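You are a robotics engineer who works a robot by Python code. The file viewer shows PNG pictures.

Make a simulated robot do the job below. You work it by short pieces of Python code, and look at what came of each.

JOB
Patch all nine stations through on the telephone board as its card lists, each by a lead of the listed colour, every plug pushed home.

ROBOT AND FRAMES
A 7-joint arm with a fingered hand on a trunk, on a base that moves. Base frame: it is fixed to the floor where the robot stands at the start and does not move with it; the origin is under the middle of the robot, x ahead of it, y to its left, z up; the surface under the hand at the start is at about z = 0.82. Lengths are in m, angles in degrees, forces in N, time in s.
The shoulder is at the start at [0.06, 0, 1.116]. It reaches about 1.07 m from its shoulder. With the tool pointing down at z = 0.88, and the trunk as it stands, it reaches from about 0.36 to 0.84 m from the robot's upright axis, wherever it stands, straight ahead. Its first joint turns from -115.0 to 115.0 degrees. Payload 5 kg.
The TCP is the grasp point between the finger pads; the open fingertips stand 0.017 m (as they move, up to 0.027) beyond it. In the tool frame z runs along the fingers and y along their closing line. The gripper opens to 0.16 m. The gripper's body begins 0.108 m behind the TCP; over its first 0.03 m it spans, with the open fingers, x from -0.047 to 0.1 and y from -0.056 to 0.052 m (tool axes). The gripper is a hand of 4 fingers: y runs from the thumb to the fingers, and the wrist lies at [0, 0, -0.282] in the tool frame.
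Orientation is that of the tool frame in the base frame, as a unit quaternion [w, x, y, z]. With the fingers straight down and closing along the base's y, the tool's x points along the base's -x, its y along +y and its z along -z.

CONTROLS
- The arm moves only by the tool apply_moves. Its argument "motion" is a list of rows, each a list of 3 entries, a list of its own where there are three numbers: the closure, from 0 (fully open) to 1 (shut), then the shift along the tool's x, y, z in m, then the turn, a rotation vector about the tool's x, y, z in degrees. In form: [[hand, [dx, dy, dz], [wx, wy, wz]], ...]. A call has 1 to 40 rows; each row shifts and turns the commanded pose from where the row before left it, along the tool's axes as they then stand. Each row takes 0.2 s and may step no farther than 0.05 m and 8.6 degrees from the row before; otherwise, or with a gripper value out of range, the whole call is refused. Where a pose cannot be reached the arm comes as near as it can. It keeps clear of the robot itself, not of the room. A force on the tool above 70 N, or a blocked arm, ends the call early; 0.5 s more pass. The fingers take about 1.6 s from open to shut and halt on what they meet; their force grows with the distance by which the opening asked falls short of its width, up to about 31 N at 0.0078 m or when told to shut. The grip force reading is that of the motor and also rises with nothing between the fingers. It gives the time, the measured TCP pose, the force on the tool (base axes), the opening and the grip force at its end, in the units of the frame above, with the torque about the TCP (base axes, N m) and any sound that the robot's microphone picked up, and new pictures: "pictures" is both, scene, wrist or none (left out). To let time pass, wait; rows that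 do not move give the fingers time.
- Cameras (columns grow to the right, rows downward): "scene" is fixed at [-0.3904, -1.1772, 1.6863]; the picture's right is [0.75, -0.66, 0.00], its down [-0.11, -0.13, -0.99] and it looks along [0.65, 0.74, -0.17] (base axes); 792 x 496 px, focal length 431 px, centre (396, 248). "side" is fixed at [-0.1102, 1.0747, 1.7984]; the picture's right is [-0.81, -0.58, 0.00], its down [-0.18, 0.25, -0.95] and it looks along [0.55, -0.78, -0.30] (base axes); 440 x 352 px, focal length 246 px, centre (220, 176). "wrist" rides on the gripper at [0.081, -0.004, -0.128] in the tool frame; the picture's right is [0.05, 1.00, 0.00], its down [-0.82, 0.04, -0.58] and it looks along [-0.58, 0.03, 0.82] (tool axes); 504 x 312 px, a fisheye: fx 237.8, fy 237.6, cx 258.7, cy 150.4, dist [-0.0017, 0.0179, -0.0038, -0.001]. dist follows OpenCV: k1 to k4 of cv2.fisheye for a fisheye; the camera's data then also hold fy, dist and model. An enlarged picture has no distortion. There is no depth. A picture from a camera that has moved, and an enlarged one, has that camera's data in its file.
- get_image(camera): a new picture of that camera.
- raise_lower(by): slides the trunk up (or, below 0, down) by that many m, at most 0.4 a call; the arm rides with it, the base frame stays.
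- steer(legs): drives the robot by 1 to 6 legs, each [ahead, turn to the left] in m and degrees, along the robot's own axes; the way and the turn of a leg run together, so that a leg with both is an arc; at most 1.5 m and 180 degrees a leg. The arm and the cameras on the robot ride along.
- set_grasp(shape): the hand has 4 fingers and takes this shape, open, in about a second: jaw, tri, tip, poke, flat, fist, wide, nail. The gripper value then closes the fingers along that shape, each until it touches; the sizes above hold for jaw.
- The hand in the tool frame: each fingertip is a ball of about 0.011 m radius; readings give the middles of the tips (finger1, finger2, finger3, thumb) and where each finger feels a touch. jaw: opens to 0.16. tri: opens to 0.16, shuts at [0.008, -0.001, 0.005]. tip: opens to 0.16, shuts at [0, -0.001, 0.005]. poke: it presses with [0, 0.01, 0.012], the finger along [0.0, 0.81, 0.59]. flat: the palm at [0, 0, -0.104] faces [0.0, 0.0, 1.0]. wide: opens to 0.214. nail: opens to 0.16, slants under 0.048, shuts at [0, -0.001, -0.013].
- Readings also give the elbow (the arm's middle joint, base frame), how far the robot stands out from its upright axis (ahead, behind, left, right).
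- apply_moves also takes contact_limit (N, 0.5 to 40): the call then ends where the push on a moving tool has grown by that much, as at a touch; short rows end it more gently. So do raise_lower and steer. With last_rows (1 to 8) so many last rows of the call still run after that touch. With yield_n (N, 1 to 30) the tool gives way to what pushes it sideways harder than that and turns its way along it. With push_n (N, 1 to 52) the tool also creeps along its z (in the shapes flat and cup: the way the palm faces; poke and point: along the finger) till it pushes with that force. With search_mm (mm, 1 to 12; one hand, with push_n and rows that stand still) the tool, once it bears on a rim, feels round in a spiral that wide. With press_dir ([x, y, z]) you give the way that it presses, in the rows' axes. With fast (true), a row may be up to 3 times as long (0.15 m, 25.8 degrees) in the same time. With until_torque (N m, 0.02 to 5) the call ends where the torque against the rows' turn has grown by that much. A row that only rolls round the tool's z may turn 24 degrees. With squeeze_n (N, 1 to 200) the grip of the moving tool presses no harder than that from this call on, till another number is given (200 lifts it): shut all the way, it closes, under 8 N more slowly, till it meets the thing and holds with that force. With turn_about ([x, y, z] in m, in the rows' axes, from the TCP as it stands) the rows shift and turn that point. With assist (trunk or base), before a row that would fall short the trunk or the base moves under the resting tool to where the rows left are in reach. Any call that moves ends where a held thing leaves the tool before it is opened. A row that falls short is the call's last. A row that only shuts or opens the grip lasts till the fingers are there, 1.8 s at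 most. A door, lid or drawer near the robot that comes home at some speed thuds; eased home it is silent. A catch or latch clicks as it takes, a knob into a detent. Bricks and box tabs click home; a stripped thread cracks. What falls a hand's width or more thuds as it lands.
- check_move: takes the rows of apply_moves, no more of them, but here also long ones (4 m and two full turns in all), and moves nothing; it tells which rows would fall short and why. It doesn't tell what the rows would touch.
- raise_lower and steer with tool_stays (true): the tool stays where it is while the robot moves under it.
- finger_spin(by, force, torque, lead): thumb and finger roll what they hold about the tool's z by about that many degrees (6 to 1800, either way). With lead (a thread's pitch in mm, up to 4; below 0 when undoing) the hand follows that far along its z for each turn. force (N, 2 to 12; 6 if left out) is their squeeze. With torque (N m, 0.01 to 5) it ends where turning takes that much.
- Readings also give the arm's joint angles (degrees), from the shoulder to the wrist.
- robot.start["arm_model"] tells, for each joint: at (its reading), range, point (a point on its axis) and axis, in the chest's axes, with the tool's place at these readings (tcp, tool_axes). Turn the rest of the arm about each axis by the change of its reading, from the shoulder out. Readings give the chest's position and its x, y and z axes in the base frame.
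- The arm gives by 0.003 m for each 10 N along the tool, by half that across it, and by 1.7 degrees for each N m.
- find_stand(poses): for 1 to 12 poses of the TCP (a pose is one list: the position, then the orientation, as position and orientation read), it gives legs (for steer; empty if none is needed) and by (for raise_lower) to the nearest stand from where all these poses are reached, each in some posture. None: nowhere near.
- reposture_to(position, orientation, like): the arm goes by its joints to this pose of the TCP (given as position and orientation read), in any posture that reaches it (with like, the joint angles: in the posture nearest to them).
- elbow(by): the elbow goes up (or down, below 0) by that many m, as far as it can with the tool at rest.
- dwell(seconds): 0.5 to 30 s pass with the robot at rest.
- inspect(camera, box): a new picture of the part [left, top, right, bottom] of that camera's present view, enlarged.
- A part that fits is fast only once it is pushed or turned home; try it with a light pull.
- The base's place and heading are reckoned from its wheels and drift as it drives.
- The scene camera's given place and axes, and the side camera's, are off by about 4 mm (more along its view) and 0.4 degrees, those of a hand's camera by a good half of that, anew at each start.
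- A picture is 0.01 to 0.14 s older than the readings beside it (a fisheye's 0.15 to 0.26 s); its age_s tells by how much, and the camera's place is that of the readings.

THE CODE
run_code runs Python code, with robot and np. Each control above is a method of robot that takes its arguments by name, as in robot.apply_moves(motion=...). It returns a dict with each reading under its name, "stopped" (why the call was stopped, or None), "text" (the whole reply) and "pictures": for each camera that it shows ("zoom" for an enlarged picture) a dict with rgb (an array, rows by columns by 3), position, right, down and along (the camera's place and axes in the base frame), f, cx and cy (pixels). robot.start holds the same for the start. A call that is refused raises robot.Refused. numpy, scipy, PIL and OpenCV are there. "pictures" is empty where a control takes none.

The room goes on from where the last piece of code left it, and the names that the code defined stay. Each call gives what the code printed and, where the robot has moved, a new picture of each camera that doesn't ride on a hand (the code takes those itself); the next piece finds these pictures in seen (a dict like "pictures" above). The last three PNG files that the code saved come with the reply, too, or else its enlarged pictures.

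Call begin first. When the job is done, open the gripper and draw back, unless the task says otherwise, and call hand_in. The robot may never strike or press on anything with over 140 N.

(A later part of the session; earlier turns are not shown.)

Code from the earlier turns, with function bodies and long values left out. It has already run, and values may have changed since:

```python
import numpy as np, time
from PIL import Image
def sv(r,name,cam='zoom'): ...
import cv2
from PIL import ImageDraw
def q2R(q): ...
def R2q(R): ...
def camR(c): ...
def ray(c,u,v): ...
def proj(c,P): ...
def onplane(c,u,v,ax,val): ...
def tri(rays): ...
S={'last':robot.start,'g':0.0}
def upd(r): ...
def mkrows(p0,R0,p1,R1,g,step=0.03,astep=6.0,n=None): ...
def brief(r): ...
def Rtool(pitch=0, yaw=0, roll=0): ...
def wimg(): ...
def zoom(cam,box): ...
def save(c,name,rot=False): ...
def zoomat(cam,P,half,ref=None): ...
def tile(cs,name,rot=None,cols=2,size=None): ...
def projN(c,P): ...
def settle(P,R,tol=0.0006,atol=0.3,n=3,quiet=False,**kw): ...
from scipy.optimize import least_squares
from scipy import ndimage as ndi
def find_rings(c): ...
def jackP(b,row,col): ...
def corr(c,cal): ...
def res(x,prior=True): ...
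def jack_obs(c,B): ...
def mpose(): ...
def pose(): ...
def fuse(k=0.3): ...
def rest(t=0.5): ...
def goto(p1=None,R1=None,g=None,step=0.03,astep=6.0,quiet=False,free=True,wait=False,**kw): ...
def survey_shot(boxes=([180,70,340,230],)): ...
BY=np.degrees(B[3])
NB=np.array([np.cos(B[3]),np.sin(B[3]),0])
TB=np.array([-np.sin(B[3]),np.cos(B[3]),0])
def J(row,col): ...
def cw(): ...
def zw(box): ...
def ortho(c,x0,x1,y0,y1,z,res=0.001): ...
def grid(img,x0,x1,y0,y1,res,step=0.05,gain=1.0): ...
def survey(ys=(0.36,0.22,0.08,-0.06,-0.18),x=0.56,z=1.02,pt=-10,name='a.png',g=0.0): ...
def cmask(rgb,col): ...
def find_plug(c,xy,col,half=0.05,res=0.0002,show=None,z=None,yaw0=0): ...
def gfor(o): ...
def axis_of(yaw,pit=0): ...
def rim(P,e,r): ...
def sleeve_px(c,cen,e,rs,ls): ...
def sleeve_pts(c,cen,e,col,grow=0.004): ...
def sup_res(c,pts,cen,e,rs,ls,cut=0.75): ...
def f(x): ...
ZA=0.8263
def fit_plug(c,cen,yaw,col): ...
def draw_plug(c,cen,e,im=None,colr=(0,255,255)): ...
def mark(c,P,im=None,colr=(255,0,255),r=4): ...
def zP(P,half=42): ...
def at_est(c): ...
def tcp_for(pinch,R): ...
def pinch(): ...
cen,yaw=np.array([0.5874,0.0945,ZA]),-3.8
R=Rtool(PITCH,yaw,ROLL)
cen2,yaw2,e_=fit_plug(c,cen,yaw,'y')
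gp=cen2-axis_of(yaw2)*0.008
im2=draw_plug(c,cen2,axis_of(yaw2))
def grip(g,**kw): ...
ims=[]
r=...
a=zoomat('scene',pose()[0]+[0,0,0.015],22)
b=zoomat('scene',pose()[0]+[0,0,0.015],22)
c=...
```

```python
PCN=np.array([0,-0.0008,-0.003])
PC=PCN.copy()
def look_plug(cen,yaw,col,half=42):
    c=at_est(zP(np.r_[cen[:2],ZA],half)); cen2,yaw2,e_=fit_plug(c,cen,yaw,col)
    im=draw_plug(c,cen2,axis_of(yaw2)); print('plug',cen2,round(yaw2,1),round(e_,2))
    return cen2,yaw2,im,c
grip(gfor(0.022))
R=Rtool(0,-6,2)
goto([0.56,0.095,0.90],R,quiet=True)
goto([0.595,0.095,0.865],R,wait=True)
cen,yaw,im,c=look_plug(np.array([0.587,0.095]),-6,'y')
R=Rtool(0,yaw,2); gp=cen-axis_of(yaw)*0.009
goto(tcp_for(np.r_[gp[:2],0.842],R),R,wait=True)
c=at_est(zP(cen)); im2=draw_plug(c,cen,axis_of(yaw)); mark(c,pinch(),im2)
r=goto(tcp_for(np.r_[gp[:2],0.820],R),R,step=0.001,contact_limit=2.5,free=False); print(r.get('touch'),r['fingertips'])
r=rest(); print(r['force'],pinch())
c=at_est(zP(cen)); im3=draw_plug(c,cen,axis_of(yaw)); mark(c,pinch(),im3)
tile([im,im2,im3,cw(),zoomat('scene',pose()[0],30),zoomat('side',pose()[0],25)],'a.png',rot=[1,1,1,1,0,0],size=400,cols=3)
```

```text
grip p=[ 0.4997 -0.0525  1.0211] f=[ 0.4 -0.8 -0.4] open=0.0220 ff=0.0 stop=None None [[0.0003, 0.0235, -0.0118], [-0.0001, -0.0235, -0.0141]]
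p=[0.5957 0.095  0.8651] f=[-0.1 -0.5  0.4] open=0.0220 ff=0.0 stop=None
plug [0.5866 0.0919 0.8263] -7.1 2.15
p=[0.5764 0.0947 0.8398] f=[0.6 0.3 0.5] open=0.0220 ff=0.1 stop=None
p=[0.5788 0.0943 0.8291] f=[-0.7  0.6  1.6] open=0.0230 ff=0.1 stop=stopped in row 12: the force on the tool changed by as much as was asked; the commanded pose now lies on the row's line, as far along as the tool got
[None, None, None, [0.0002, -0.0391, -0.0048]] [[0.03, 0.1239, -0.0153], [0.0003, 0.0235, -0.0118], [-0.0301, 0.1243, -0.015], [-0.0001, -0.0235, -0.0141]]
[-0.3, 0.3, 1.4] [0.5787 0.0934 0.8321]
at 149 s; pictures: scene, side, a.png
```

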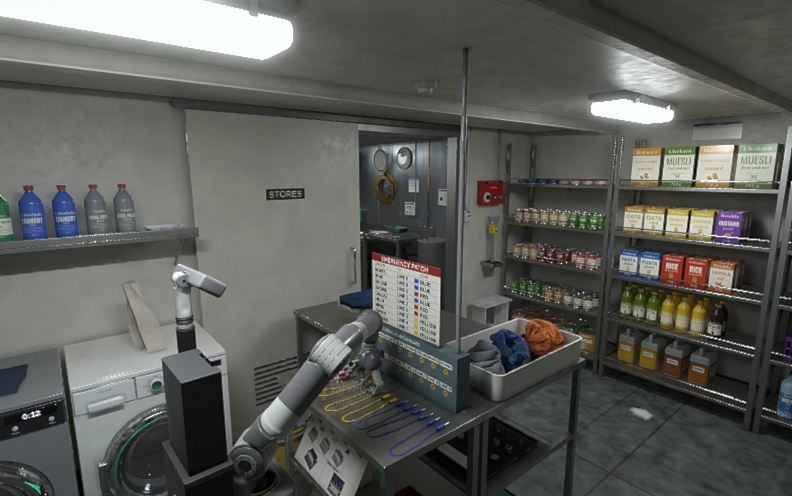

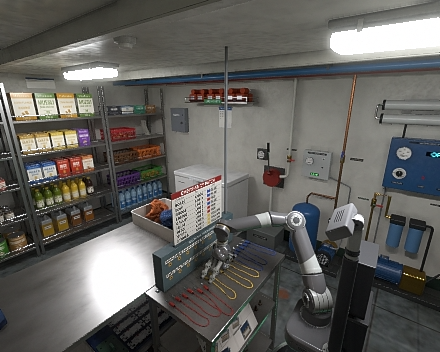

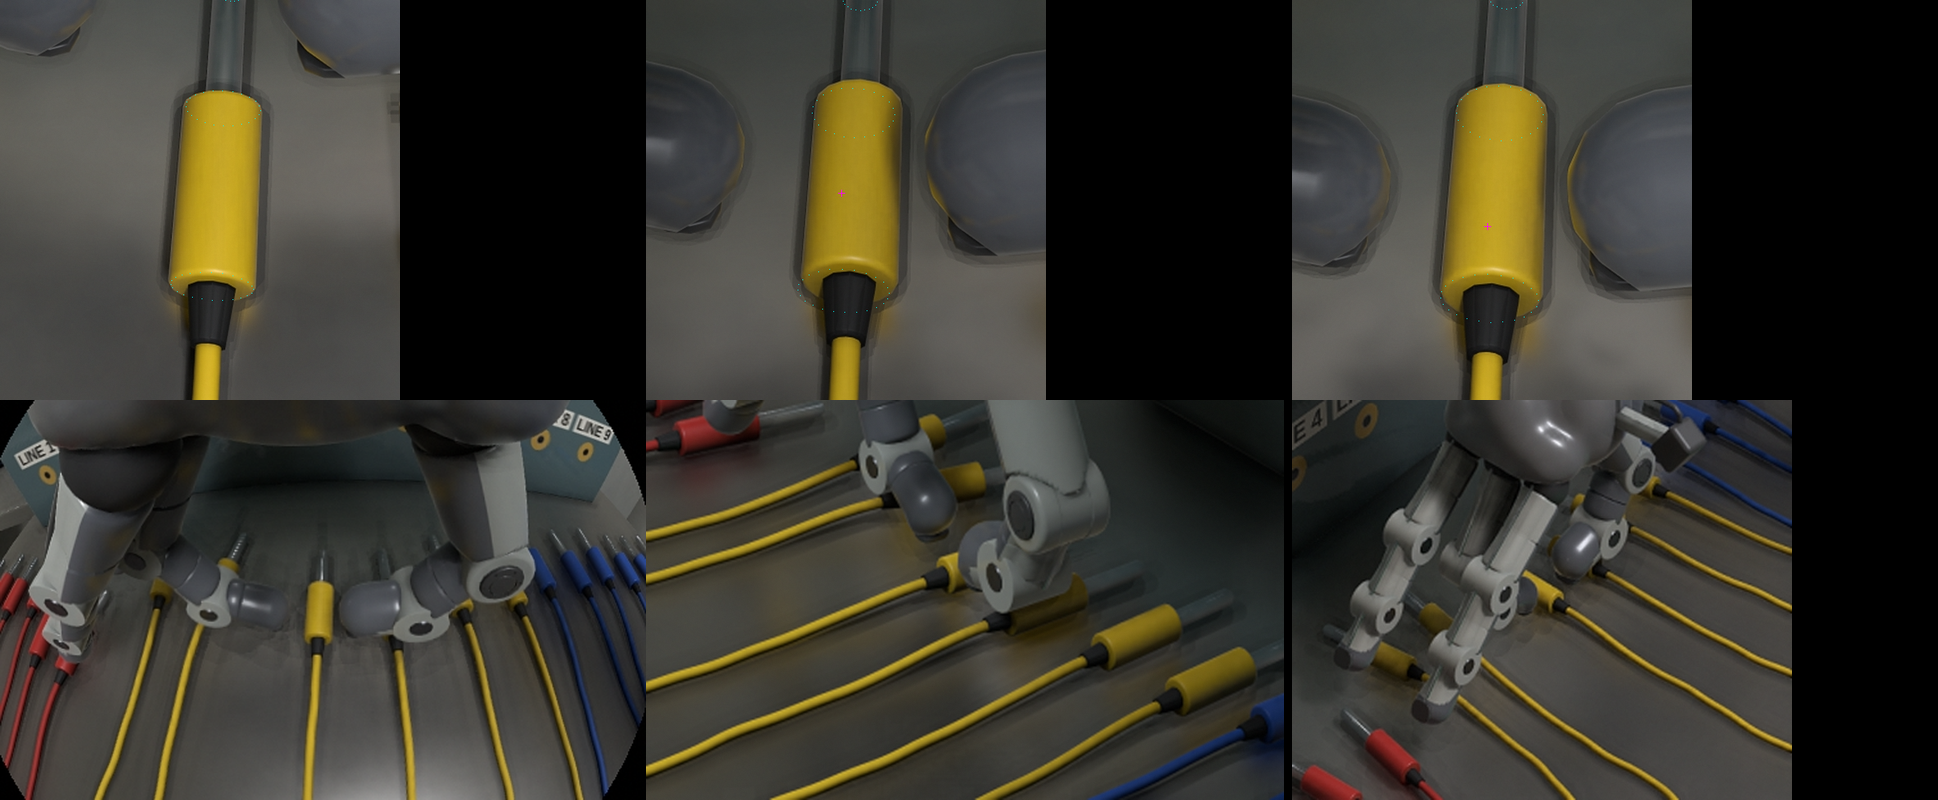

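```python
PCT=np.array([0,0.0,0.005]); PCN=np.array([0,0.0,-0.003])
def shape(sh):
    global PC
    if S['last']['shape']!=sh:
        upd(robot.set_grasp(shape=sh)); S['g']=0.0
    PC=(PCT if sh=='tip' else PCN).copy()
def up(dz,step=0.02,**kw): return goto(pose()[0]+[0,0,dz],step=step,quiet=True,**kw)
up(0.05); shape('tip'); grip(gfor(0.021))
R=Rtool(0,yaw,0); gp=cen-axis_of(yaw)*0.002
goto(tcp_for(np.r_[gp[:2],0.848],R),R,wait=True)
cen,yaw,im,c=look_plug(cen,yaw,'y'); mark(c,np.r_[pinch()[:2],ZA],im)
gp=cen-axis_of(yaw)*0.002
goto(tcp_for(np.r_[gp[:2],0.842],R),R,quiet=True)
r=goto(tcp_for(np.r_[gp[:2],0.826],R),R,step=0.001,contact_limit=2.5,free=False); print(r.get('touch'),r['fingertips'])
r=rest(); print(r['force'],pinch())
a=cw()
r=grip(1.0,squeeze_n=3); r=rest(); print(brief(r),r.get('touch'))
b=zP(cen)
tile([im,a,b,zoomat('scene',pose()[0],30)],'a.png',rot=[1,1,1,0],size=400,cols=2)
```

```text
grip p=[0.5793 0.0958 0.8807] f=[-0.5  0.5 -0.2] open=0.0232 ff=0.1 stop=None None [[0.0003, 0.0208, 0.0061], [-0.0003, -0.0238, 0.0045]]
p=[0.5828 0.0923 0.8538] f=[-0.5  0.3  0.8] open=0.0221 ff=0.1 stop=None
plug [0.587  0.0927 0.8263] -7.3 1.49
p=[0.5854 0.0919 0.8389] f=[-0.4  0.  -0.3] open=0.0220 ff=0.2 stop=stopped in row 11: the force on the tool changed by as much as was asked; the commanded pose now lies on the row's line, as far along as the tool got
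[None, None, None, [-0.0015, -0.0274, 0.0171]] [[0.03, 0.1258, -0.0146], [0.0003, 0.0208, 0.0061], [-0.0296, 0.1257, -0.0146], [-0.0001, -0.023, 0.0041]]
[-0.4, -0.5, 2.6] [0.5854 0.0919 0.8339]
grip p=[0.5853 0.0918 0.8393] f=[ 0.1 -1.4  1.8] open=0.0072 ff=2.4 stop=None [None, [-0.0009, 0.0075, 0.0093], None, [0.0, -0.0098, 0.0115]] [[-0.0004, 0.0148, 0.0062], [0.0003, -0.0158, 0.0043]]
p=[0.5853 0.0919 0.8392] f=[-0.2 -0.7  2.2] open=0.0072 ff=3.0 stop=None [None, [0.0005, 0.0067, 0.0104], None, [0.0002, -0.0093, 0.012]]
at 161 s; pictures: scene, side, a.png
```

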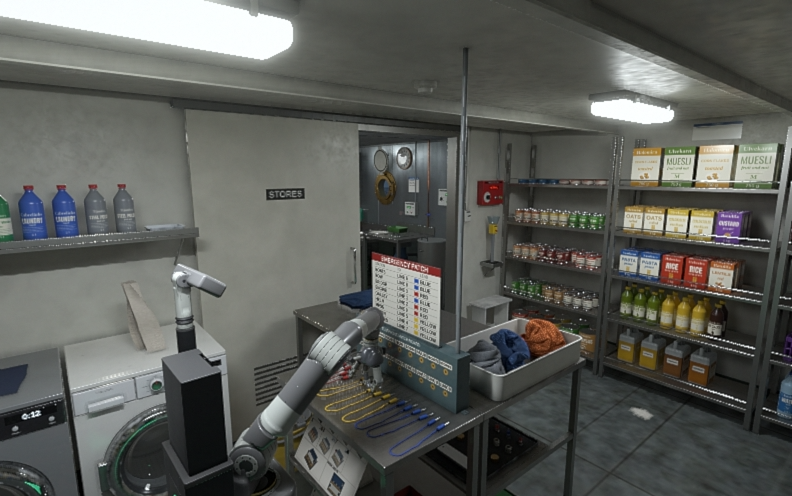

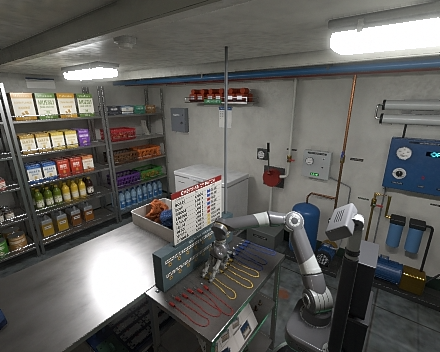

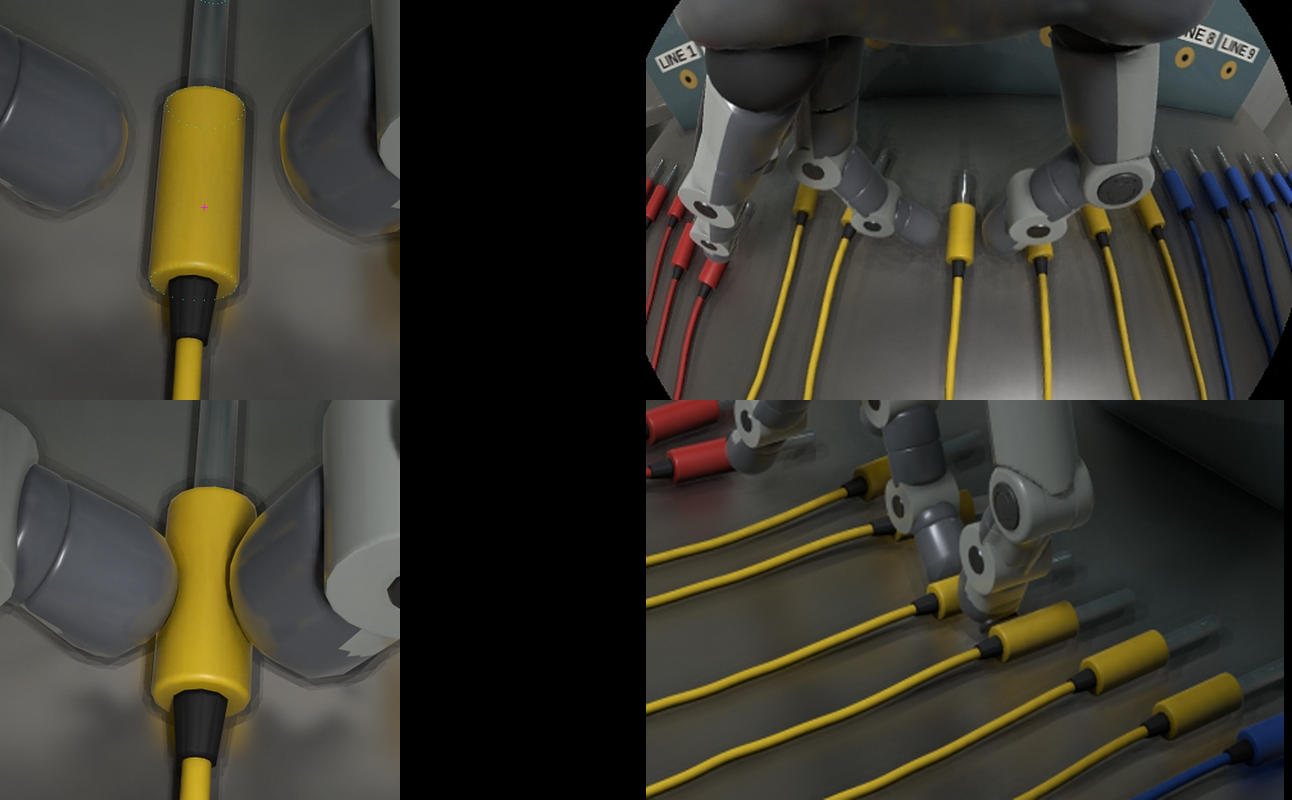

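```python
def tch(r):
    t=r.get('touch'); return None if t is None else [x for x in t]
r=goto(pose()[0]+[0,0,0.003],step=0.001,wait=True); print(tch(r),r['fingertips'][1],r['fingertips'][3])
a=zP(cen)
r=goto(pose()[0]-axis_of(yaw)*0.025,step=0.004,wait=True); print(tch(r),r['fingertips'][1],r['fingertips'][3])
b=zP(pinch()+[0,0,-0.007])
r=rest(3); print(brief(r),tch(r))
c=zP(pinch()+[0,0,-0.007])
tile([a,b,c,zoomat('scene',pose()[0],30)],'a.png',rot=[1,1,1,0],size=400,cols=2)
```

```text
p=[0.5848 0.0944 0.8434] f=[-0.6  0.7  2.3] open=0.0052 ff=2.6 stop=None
[None, [-0.0008, 0.0052, 0.012], None, [-0.0003, -0.0056, 0.0116]] [0.0003, 0.0103, 0.0049] [0.0, -0.0135, 0.0036]
p=[0.558  0.096  0.8423] f=[0.8 0.4 2.6] open=0.0049 ff=2.8 stop=None
[None, [-0.0015, 0.0042, 0.0114], None, [0.0002, -0.0059, 0.0113]] [0.0003, 0.0103, 0.0049] [0.0, -0.012, 0.0032]
p=[0.5581 0.0961 0.8425] f=[1.4 0.5 2.6] open=0.0049 ff=3.2 stop=None [None, [-0.0004, 0.0052, 0.0116], None, [0.0003, -0.0065, 0.0107]]
at 168 s; pictures: scene, side, a.png
```

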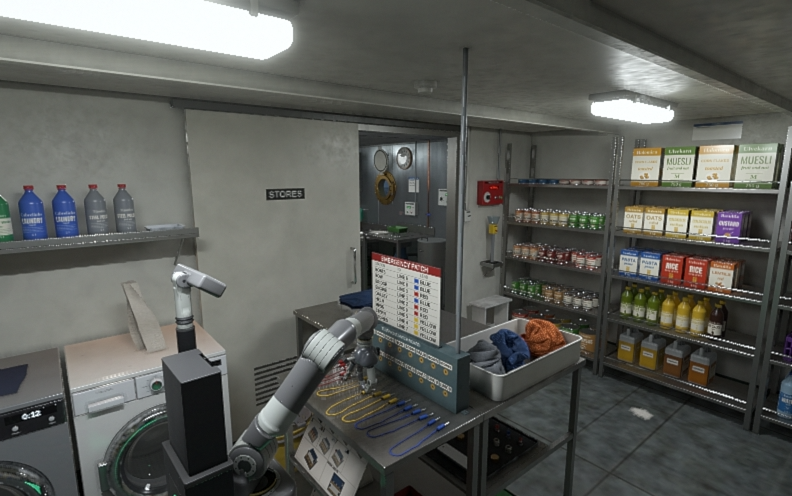

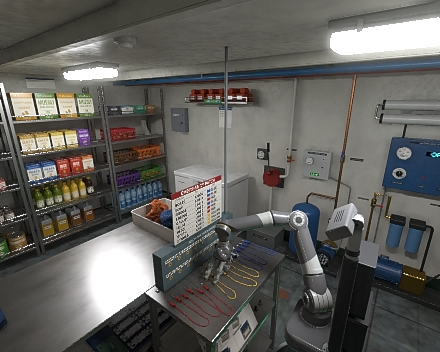

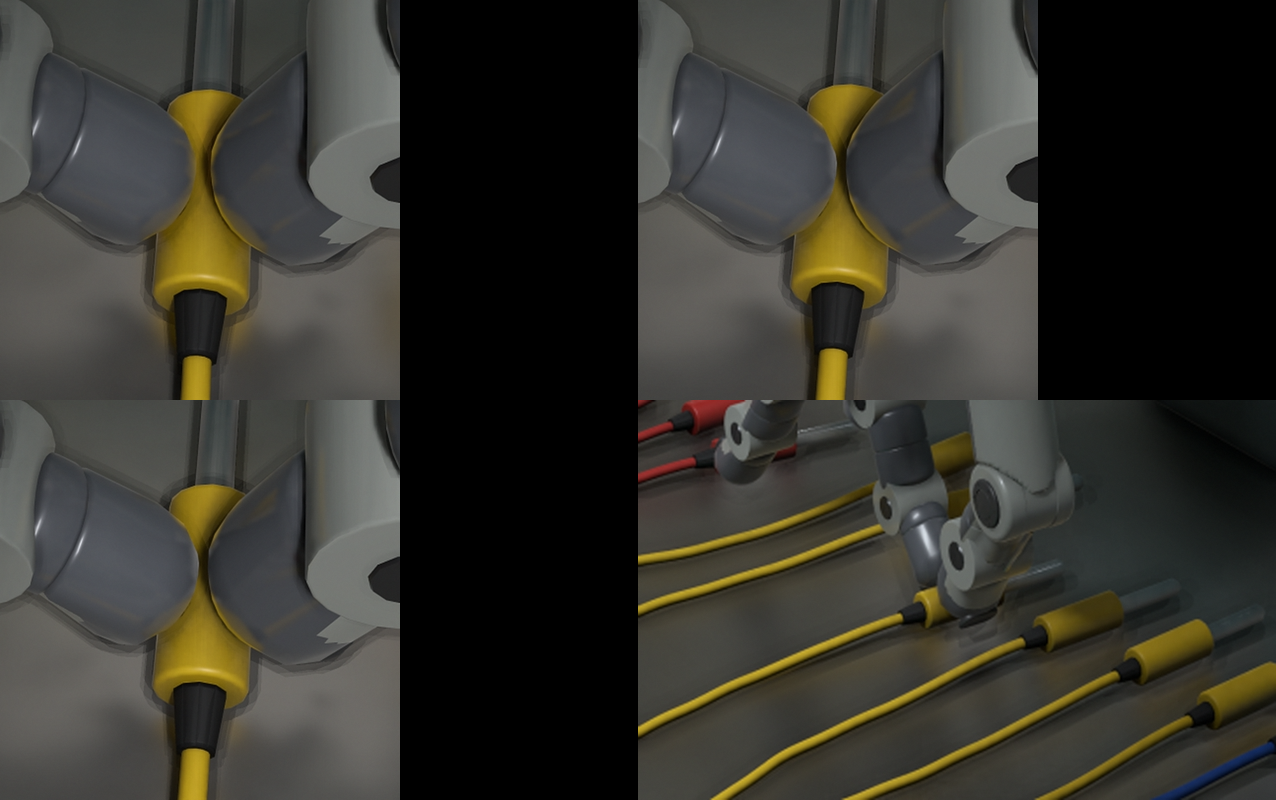

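```python
cen=pinch()+axis_of(yaw)*0.002
grip(gfor(0.02)); up(0.045); shape('nail'); grip(gfor(0.023))
R=Rtool(0,yaw,2)
goto(tcp_for(np.r_[cen[:2],0.858],R),R,wait=True)
cen,yaw,im,c=look_plug(cen,yaw,'y')
R=Rtool(0,yaw,2); gp=cen-axis_of(yaw)*0.009
goto(tcp_for(np.r_[gp[:2],0.834],R),R,wait=True)
r=goto(tcp_for(np.r_[gp[:2],0.818],R),R,step=0.001,contact_limit=3,free=False); print(r.get('touch'),r['fingertips'])
r=rest(); print(r['force'],pinch())
c=at_est(zP(cen)); im3=draw_plug(c,cen,axis_of(yaw)); mark(c,pinch(),im3)
tile([im3,cw(),zoomat('scene',pose()[0],30),zoomat('side',pose()[0]+[0,0.04,0],25)],'a.png',rot=[1,1,0,0],size=400,cols=2)
```

```text
grip p=[0.5595 0.0955 0.8419] f=[ 0.4 -0.4  0.2] open=0.0209 ff=0.0 stop=None None [[-0.0003, 0.0209, 0.0055], [-0.0001, -0.0226, 0.0042]]
grip p=[0.5587 0.0955 0.8861] f=[ 0.4 -0.3 -0.9] open=0.0245 ff=0.1 stop=None None [[0.0, 0.0226, -0.0116], [-0.0002, -0.0253, -0.0142]]
p=[0.5606 0.0972 0.8545] f=[ 0.2 -0.1  0.2] open=0.0240 ff=0.1 stop=None
plug [0.5621 0.0944 0.8263] -7.6 0.53
p=[0.5524 0.0974 0.8305] f=[-0.6  0.  -0.3] open=0.0240 ff=0.0 stop=None
p=[0.5517 0.0942 0.8208] f=[0.6 0.2 2.1] open=0.0234 ff=0.0 stop=stopped in row 14: the force on the tool changed by as much as was asked; the commanded pose now lies on the row's line, as far along as the tool got
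[None, None, None, [-0.0007, -0.025, -0.0009]] [[0.0301, 0.1251, -0.015], [0.0, 0.0226, -0.0116], [-0.0303, 0.1248, -0.0154], [0.0002, -0.0239, -0.0141]]
[0.2, 1.0, 1.6] [0.5517 0.0941 0.8238]
at 181 s; pictures: scene, side, a.png
```

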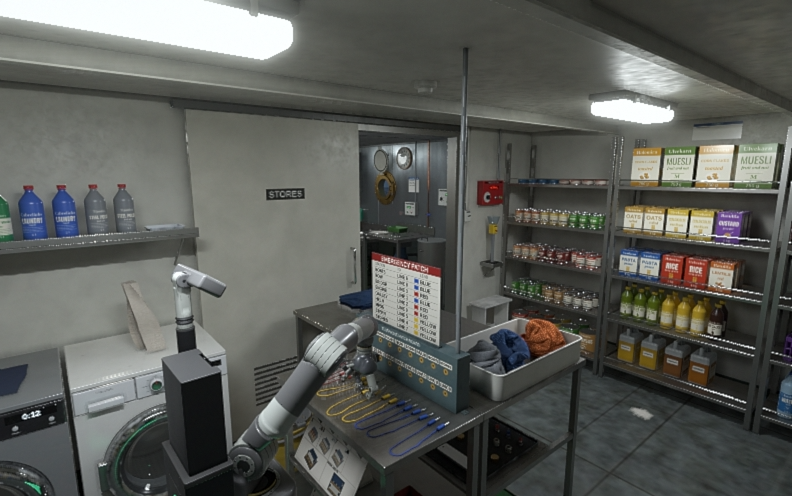

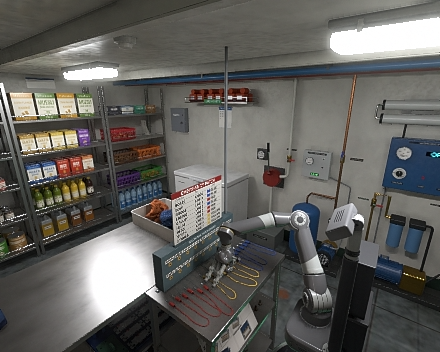

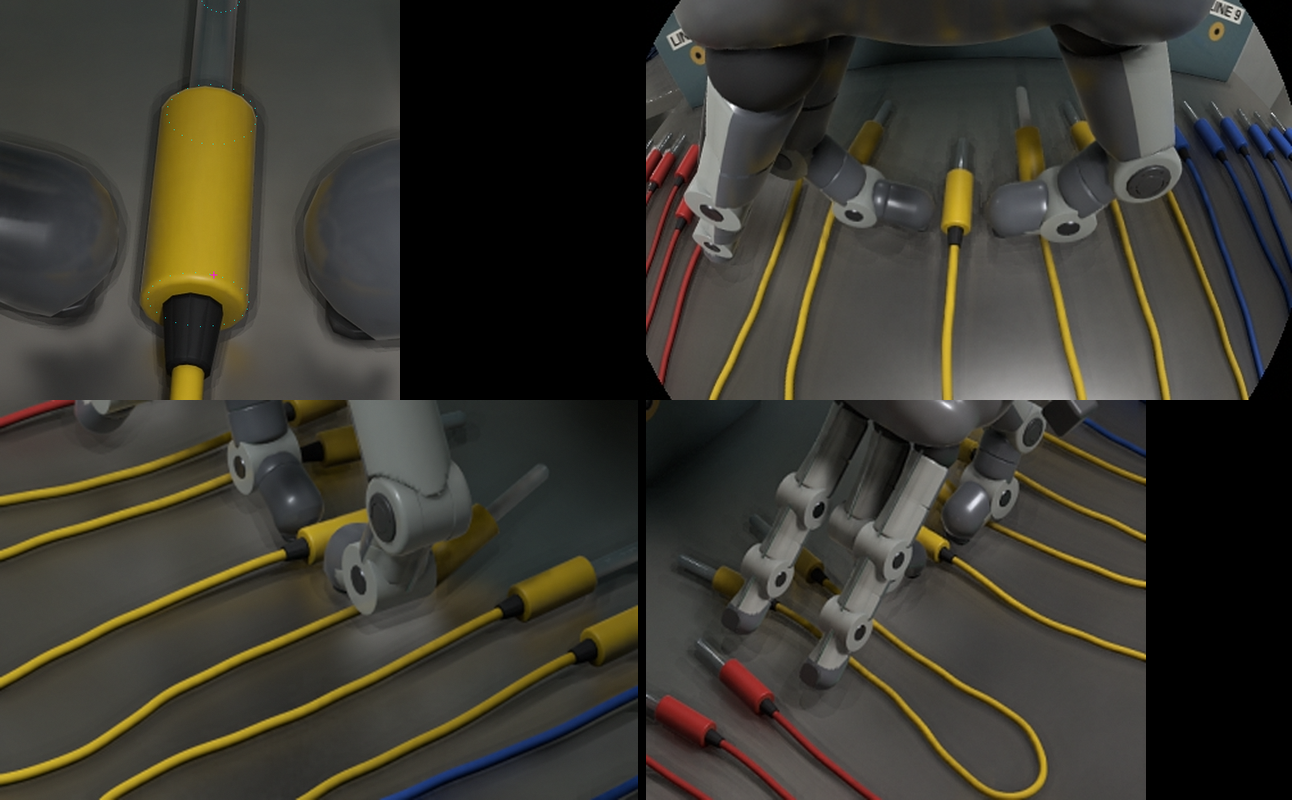

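```python
r=grip(1.0,squeeze_n=5,push_n=3); S['p'],S['R']=mpose()
r=rest(); print(brief(r),tch(r))
a=zP(cen)
r=goto(pose()[0]+[0,0,0.024],step=0.004,wait=True); print(tch(r),r['fingertips'][1],r['fingertips'][3])
b=zP(pinch())
tile([a,b,cw(),zoomat('scene',pose()[0],30)],'a.png',rot=[1,1,1,0],size=400,cols=2)
```

```text
grip p=[0.5516 0.0946 0.8209] f=[-0.2  0.3  1.8] open=0.0071 ff=5.2 stop=None [[0.0301, 0.1126, 0.0043], [-0.0006, 0.0049, -0.0096], [-0.03, 0.1131, 0.0037], [-0.0004, -0.0079, -0.0099]] [[0.0003, 0.0129, -0.0114], [-0.0004, -0.0183, -0.0135]]
p=[0.5526 0.0965 0.8209] f=[0.8 3.1 5.6] open=0.0070 ff=5.2 stop=None [[0.0302, 0.108, 0.0073], [0.0008, 0.0053, -0.0098], [-0.0315, 0.1067, 0.0062], [0.0002, -0.008, -0.0095]]
p=[0.554  0.0931 0.8434] f=[-1.2 -0.7 -0.4] open=0.0069 ff=4.5 stop=None
[None, [-0.0004, 0.0046, -0.0087], None, [0.0005, -0.0074, -0.0101]] [0.0003, 0.0129, -0.0114] [-0.0004, -0.0183, -0.0135]
at 188 s; pictures: scene, side, a.png
```

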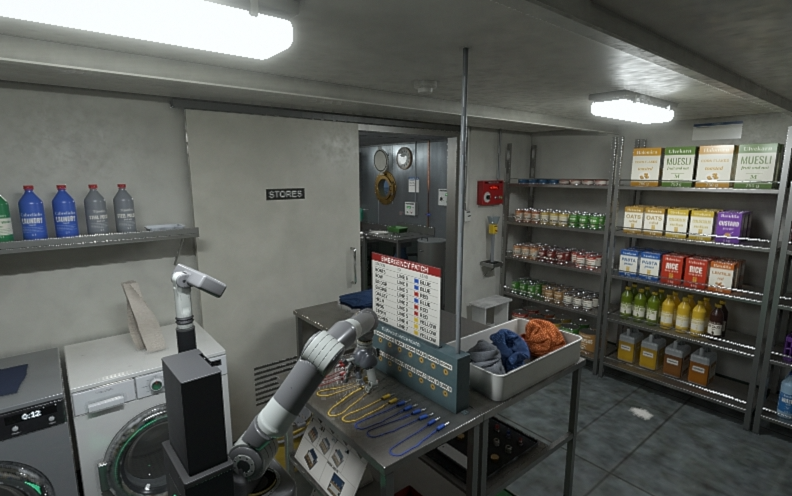

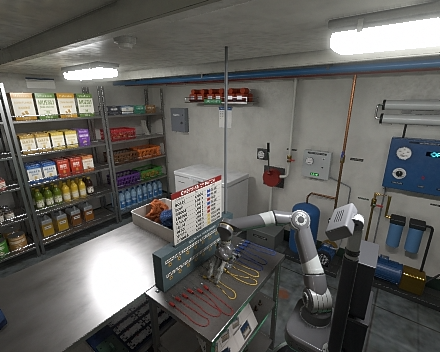

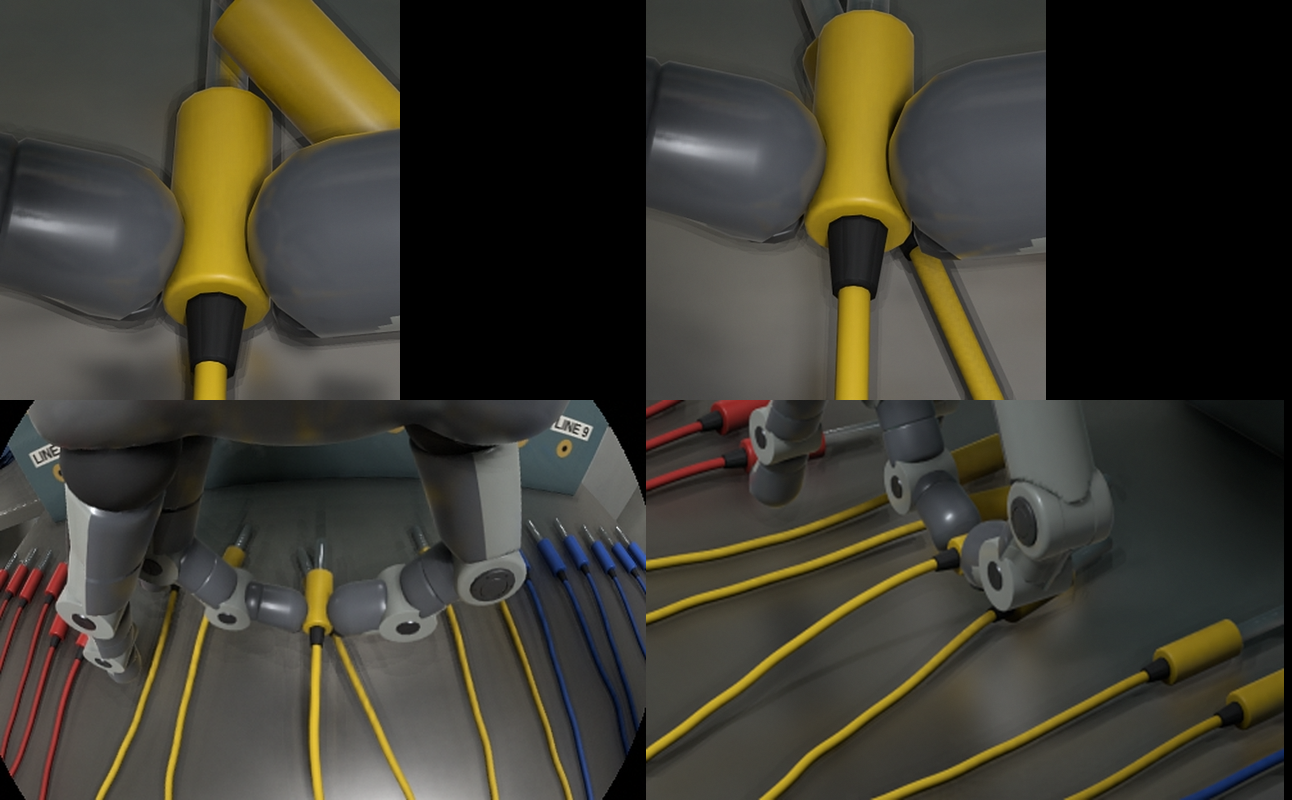

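```python
PCN=np.array([0,-0.001,-0.006]); PC=PCN.copy()
HT={'tip':np.array([-0.053,-0.001,-0.006])}
def tipW(): p,R=pose(); return p+R@HT['tip']
def tip_to(P,R,**kw): return goto(np.array(P)-R@HT['tip'],R,**kw)
def gam(c,g=0.7):
    c=dict(c); c['rgb']=np.clip(255*(c['rgb']/255.)**g,0,255).astype(np.uint8); return c
up(0.035,step=0.008)
R=Rtool(2,BY,5)
r=tip_to(J(0,5)-NB*0.03,R,step=0.01,wait=True); print(tch(r),r['fingertips'],r['joint angles'])
w=cw(); a=at_est(zP(tipW(),42)); b=at_est(zP((tipW()+pinch())/2,70))
p,R_=pose(); cenH=p+R_@np.array([-0.009,-0.001,-0.006]); eH=-R_[:,0]
ia=draw_plug(gam(a),cenH,eH); mark(a,J(0,5),ia); ib=draw_plug(gam(b),cenH,eH)
tile([ia,ib,w,zoomat('scene',tipW(),30),zoomat('side',tipW()+[0,0.0,0.02],30)],'a.png',rot=[1,1,1,0,0],size=440,cols=3)
```

```text
p=[0.6426 0.0813 0.8699] f=[-0.4  0.   0.5] open=0.0069 ff=5.0 stop=None
[None, [0.0003, 0.0048, -0.0089], None, [0.0004, -0.0083, -0.01]] [[0.0301, 0.1002, 0.0019], [0.0003, 0.0129, -0.0114], [-0.0299, 0.1021, 0.002], [-0.0004, -0.0183, -0.0135]] [39.0, 40.1, 74.0, 79.5, -66.2, 100.2, -86.7]
at 192 s; pictures: scene, side
```

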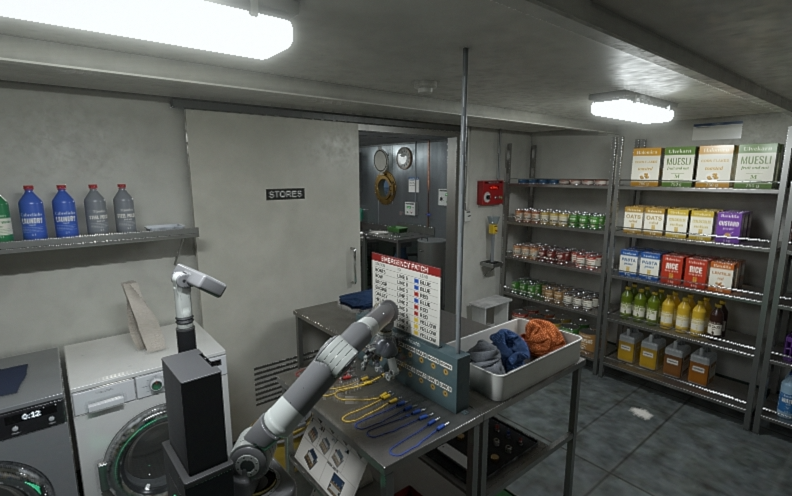

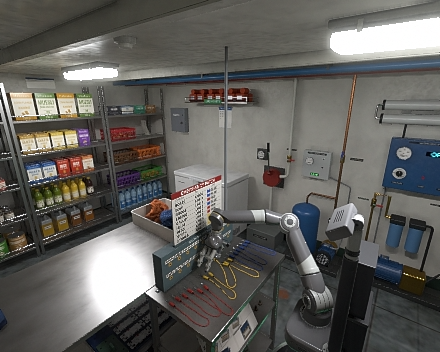

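```python
print(S['last']['elbow'],S['last']['joint angles'],S['last']['chest position'])
tile([ia,ib],'a.png',rot=[1,1])
tile([w,zoomat('scene',tipW(),30),zoomat('side',tipW()+[0,0.0,0.02],30)],'b.png',rot=[1,0,0],size=400,cols=2)
```

```text
[0.2828, -0.1335, 1.1374] [39.1, 40.0, 74.1, 79.7, -66.1, 100.0, -86.5] [0.0004, 0.0001, 0.8442]
at 192 s; pictures: a.png, b.png
```

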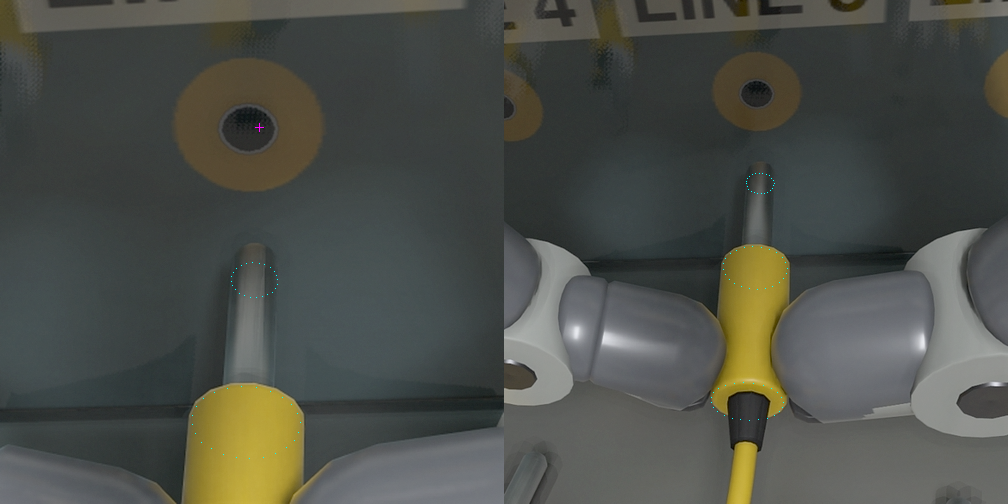

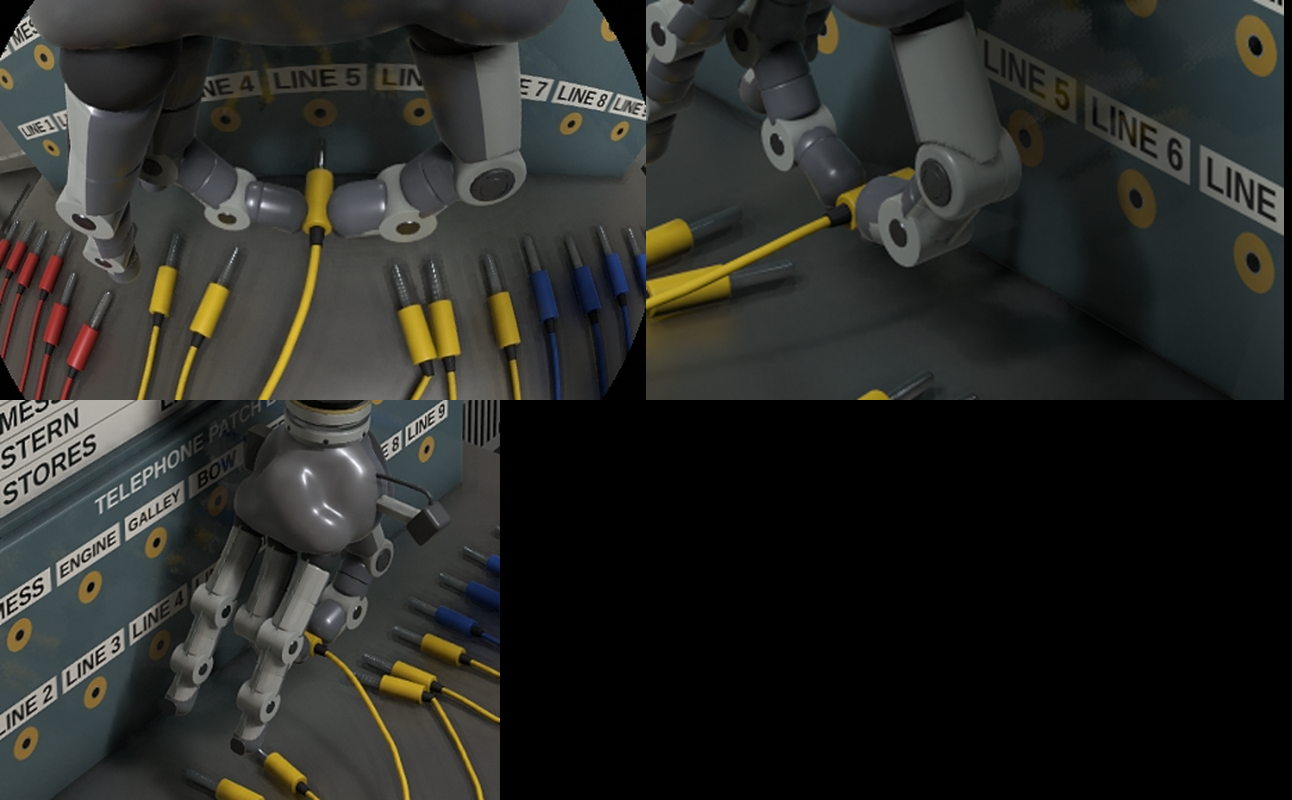

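```python
HT['tip']=np.array([-0.0555,-0.001,-0.006])
R=Rtool(2,BY,10)
r=tip_to(J(0,5)-NB*0.025-[0,0,0.028],R,step=0.01,wait=True)
ims=[]
for sq in (8,12,18,25):
    r=grip(1.0,squeeze_n=sq); r=rest(1.0); print(sq,brief(r),tch(r),r['fingertips'])
    b=at_est(zP(pinch()+NB*0.018,60)); p,R_=pose(); ims.append(draw_plug(gam(b),p+R_@np.array([-0.009,-0.001,-0.006]),-R_[:,0]))
    if r['opening']<0.004: break
tile(ims,'a.png',rot=[1]*4)
```

```text
p=[0.6433 0.0827 0.843 ] f=[ 0.4 -0.6  0. ] open=0.0069 ff=4.7 stop=None
grip p=[0.6435 0.0829 0.8431] f=[0.1 0.7 0.1] open=0.0060 ff=8.2 stop=None [None, [0.0002, 0.0047, -0.0093], None, [0.0003, -0.0084, -0.0096]] [[0.0003, 0.0129, -0.0114], [-0.0004, -0.0183, -0.0135]]
8 p=[0.6435 0.0829 0.8431] f=[ 0.5 -0.6 -0.8] open=0.0058 ff=7.9 stop=None [None, [0.0001, 0.005, -0.0095], None, [0.0002, -0.0082, -0.0096]] [[0.0299, 0.0953, 0.005], [0.0003, 0.0129, -0.0114], [-0.0304, 0.0947, 0.0036], [-0.0004, -0.0183, -0.0135]]
grip p=[0.6435 0.0829 0.8431] f=[ 0.   0.4 -0.8] open=0.0059 ff=12.1 stop=None [None, [0.0001, 0.0047, -0.0103], None, [0.0003, -0.0082, -0.0109]] [[0.0007, 0.0119, -0.0127], [-0.0004, -0.0169, -0.0146]]
12 p=[0.6435 0.0829 0.8431] f=[0.2 1.  0.3] open=0.0059 ff=11.8 stop=None [None, [-0.0002, 0.0048, -0.0101], None, [0.0005, -0.0078, -0.01]] [[0.0299, 0.0953, 0.005], [0.0007, 0.0119, -0.0127], [-0.0297, 0.0951, 0.0046], [-0.0004, -0.0169, -0.0146]]
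grip p=[0.6435 0.0829 0.8431] f=[0.4 0.5 0.7] open=0.0051 ff=18.1 stop=None [None, [-0.0002, 0.0056, -0.0096], None, [0.0001, -0.0068, -0.0112]] [[0.0007, 0.0119, -0.0127], [-0.0004, -0.0169, -0.0146]]
18 p=[0.6435 0.0829 0.8431] f=[-0.4  0.5  0. ] open=0.0048 ff=18.1 stop=None [None, [-0.0008, 0.0049, -0.0099], None, [0.0, -0.0084, -0.0102]] [[0.0299, 0.0953, 0.005], [0.0007, 0.0119, -0.0127], [-0.0296, 0.0953, 0.0041], [-0.0004, -0.0169, -0.0146]]
grip p=[0.6435 0.0829 0.8431] f=[-0.1 -0.6 -0.9] open=0.0042 ff=25.0 stop=None [None, [-0.0001, 0.005, -0.009], None, [-0.0005, -0.0074, -0.011]] [[0.0007, 0.0119, -0.0127], [-0.0004, -0.0161, -0.0137]]
25 p=[0.6435 0.0829 0.8431] f=[-0.5 -0.6  0.5] open=0.0041 ff=24.9 stop=None [None, [0.0003, 0.0048, -0.0106], None, [0.0001, -0.0077, -0.0109]] [[0.0299, 0.0953, 0.005], [0.0007, 0.0119, -0.0127], [-0.029, 0.0949, 0.0049], [-0.0004, -0.0161, -0.0137]]
at 199 s; pictures: scene, side, a.png
```

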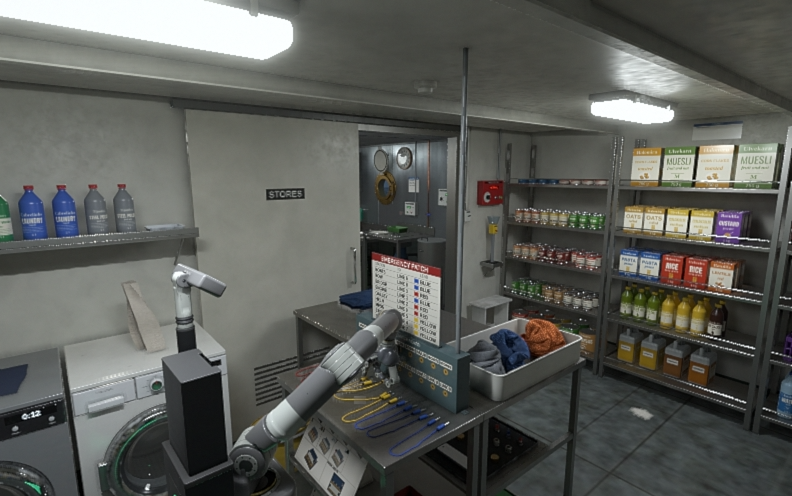

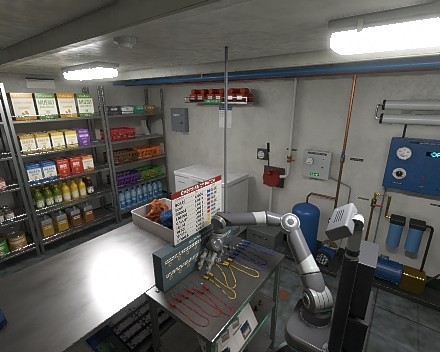

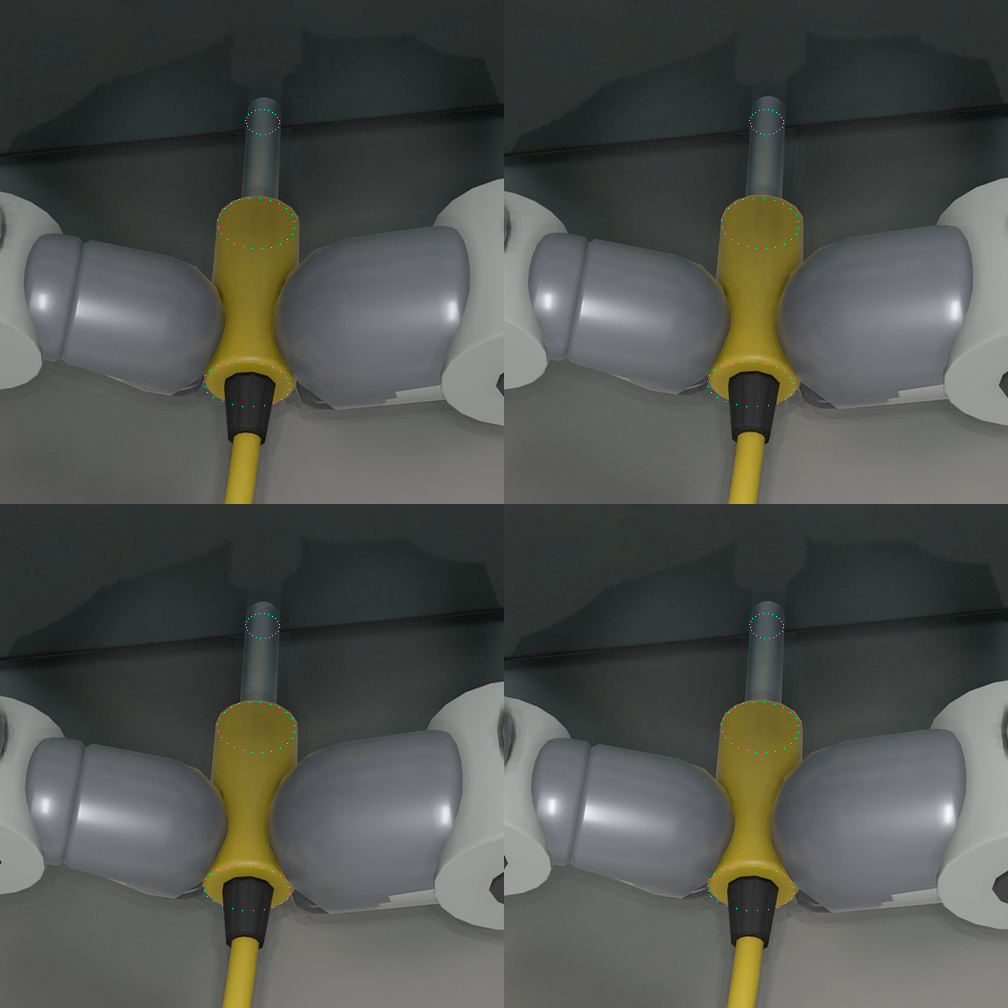

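```python
def board_ortho(c,P,half=0.02,res=0.0001):
    t=np.arange(half,-half,-res); U,V=np.meshgrid(t,t)
    W=np.array(P)+U[...,None]*TB+V[...,None]*np.array([0,0,1.])
    uv=projN(c,W).astype(np.float32)
    return cv2.remap(c['rgb'],uv[...,0],uv[...,1],cv2.INTER_CUBIC),t
def jack_seen(c,P,dbg=None):
    # outer edge of the brass ring, by a robust circle fit in the board's plane
    res=0.0001; o,t=board_ortho(c,P,0.02,res); im=cv2.GaussianBlur(o.astype(np.float32),(0,0),2)
    y=(im[...,0]-im[...,2])/(im.sum(-1)+20)
    n=len(t); yy,xx=np.mgrid[-135:136,-135:136]; rr=np.hypot(xx,yy)
    k=((rr<108)&(rr>55))/((rr<108)&(rr>55)).sum()-((rr>116)&(rr<135))/((rr>116)&(rr<135)).sum()
    sc_=cv2.matchTemplate(np.clip(y,-0.05,0.15).astype(np.float32),k.astype(np.float32),cv2.TM_CCORR)
    v0,u0=np.unravel_index(sc_.argmax(),sc_.shape); u0+=135; v0+=135
    pts=[]; rs=np.arange(95,130,0.5)
    for a in np.linspace(0,2*np.pi,90,endpoint=False):
        pr=ndi.map_coordinates(y,[v0+rs*np.sin(a),u0+rs*np.cos(a)],order=1,mode='nearest'); g=-np.gradient(ndi.gaussian_filter1d(pr,2)); i=g.argmax()
        if pr[:8].mean()-pr[-8:].mean()>0.07 and 2<i<len(rs)-3: pts.append([u0+rs[i]*np.cos(a),v0+rs[i]*np.sin(a)])
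    pts=np.array(pts)
    s=least_squares(lambda x:np.hypot(*(pts-x[:2]).T)-x[2],[u0,v0,112],loss='cauchy',f_scale=1.0)
    du,dv=0.02-s.x[0]*res,0.02-s.x[1]*res
    if dbg is not None:
        I=Image.fromarray(gam({'rgb':o})['rgb']); d=ImageDraw.Draw(I); d.ellipse([s.x[0]-s.x[2],s.x[1]-s.x[2],s.x[0]+s.x[2],s.x[1]+s.x[2]],outline=(0,255,255)); dbg.append(I)
    return np.array(P)+du*TB+np.array([0,0,dv]),s.x[2]*res,len(pts)
r=grip(1.0,squeeze_n=20)
R=Rtool(3,BY+2,5)
r=tip_to(J(0,5)-NB*0.014,R,step=0.008,wait=True)
c=at_est(zP(tipW()+NB*0.005,42)); dbg=[]
Jq,rad,n=jack_seen(c,J(0,5),dbg); print((Jq-J(0,5))*1000,rad,n)
c2=at_est(zP(J(0,5),100))
for col in (4,5,6):
    try: q,rad,n=jack_seen(c2,J(0,col),dbg); print(col,(q-J(0,col))*1000,rad,n)
    except Exception as ex: print(ex)
im=mark(c,tipW(),Image.fromarray(gam(c)['rgb']).copy()); mark(c,Jq,im,(0,255,0)); mark(c,tipW()-R@[-0.003,0,0],im,(0,255,255))
tile([im,gam(c2)]+dbg,'a.png',rot=[1,1,0,0,0,0],cols=3)
```

```text
grip p=[0.6435 0.0829 0.8431] f=[0.6 0.1 0.4] open=0.0037 ff=21.1 stop=None [None, [0.0002, 0.0051, -0.0091], None, [0.0004, -0.008, -0.0111]] [[0.0007, 0.0119, -0.0127], [-0.0004, -0.0161, -0.0137]]
p=[0.6545 0.081  0.8706] f=[ 0.   0.1 -0.3] open=0.0036 ff=19.4 stop=None
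[0.002  0.0548 0.0436] 0.011118831729706563 89
4 [ 0.0149  0.4081 -0.3517] 0.01142980791116795 90
5 [-0.0005 -0.0145 -0.1924] 0.011262534445106222 90
6 [-0.0193 -0.5276 -0.0196] 0.011516303171499362 63
at 202 s; pictures: scene, side, a.png
```

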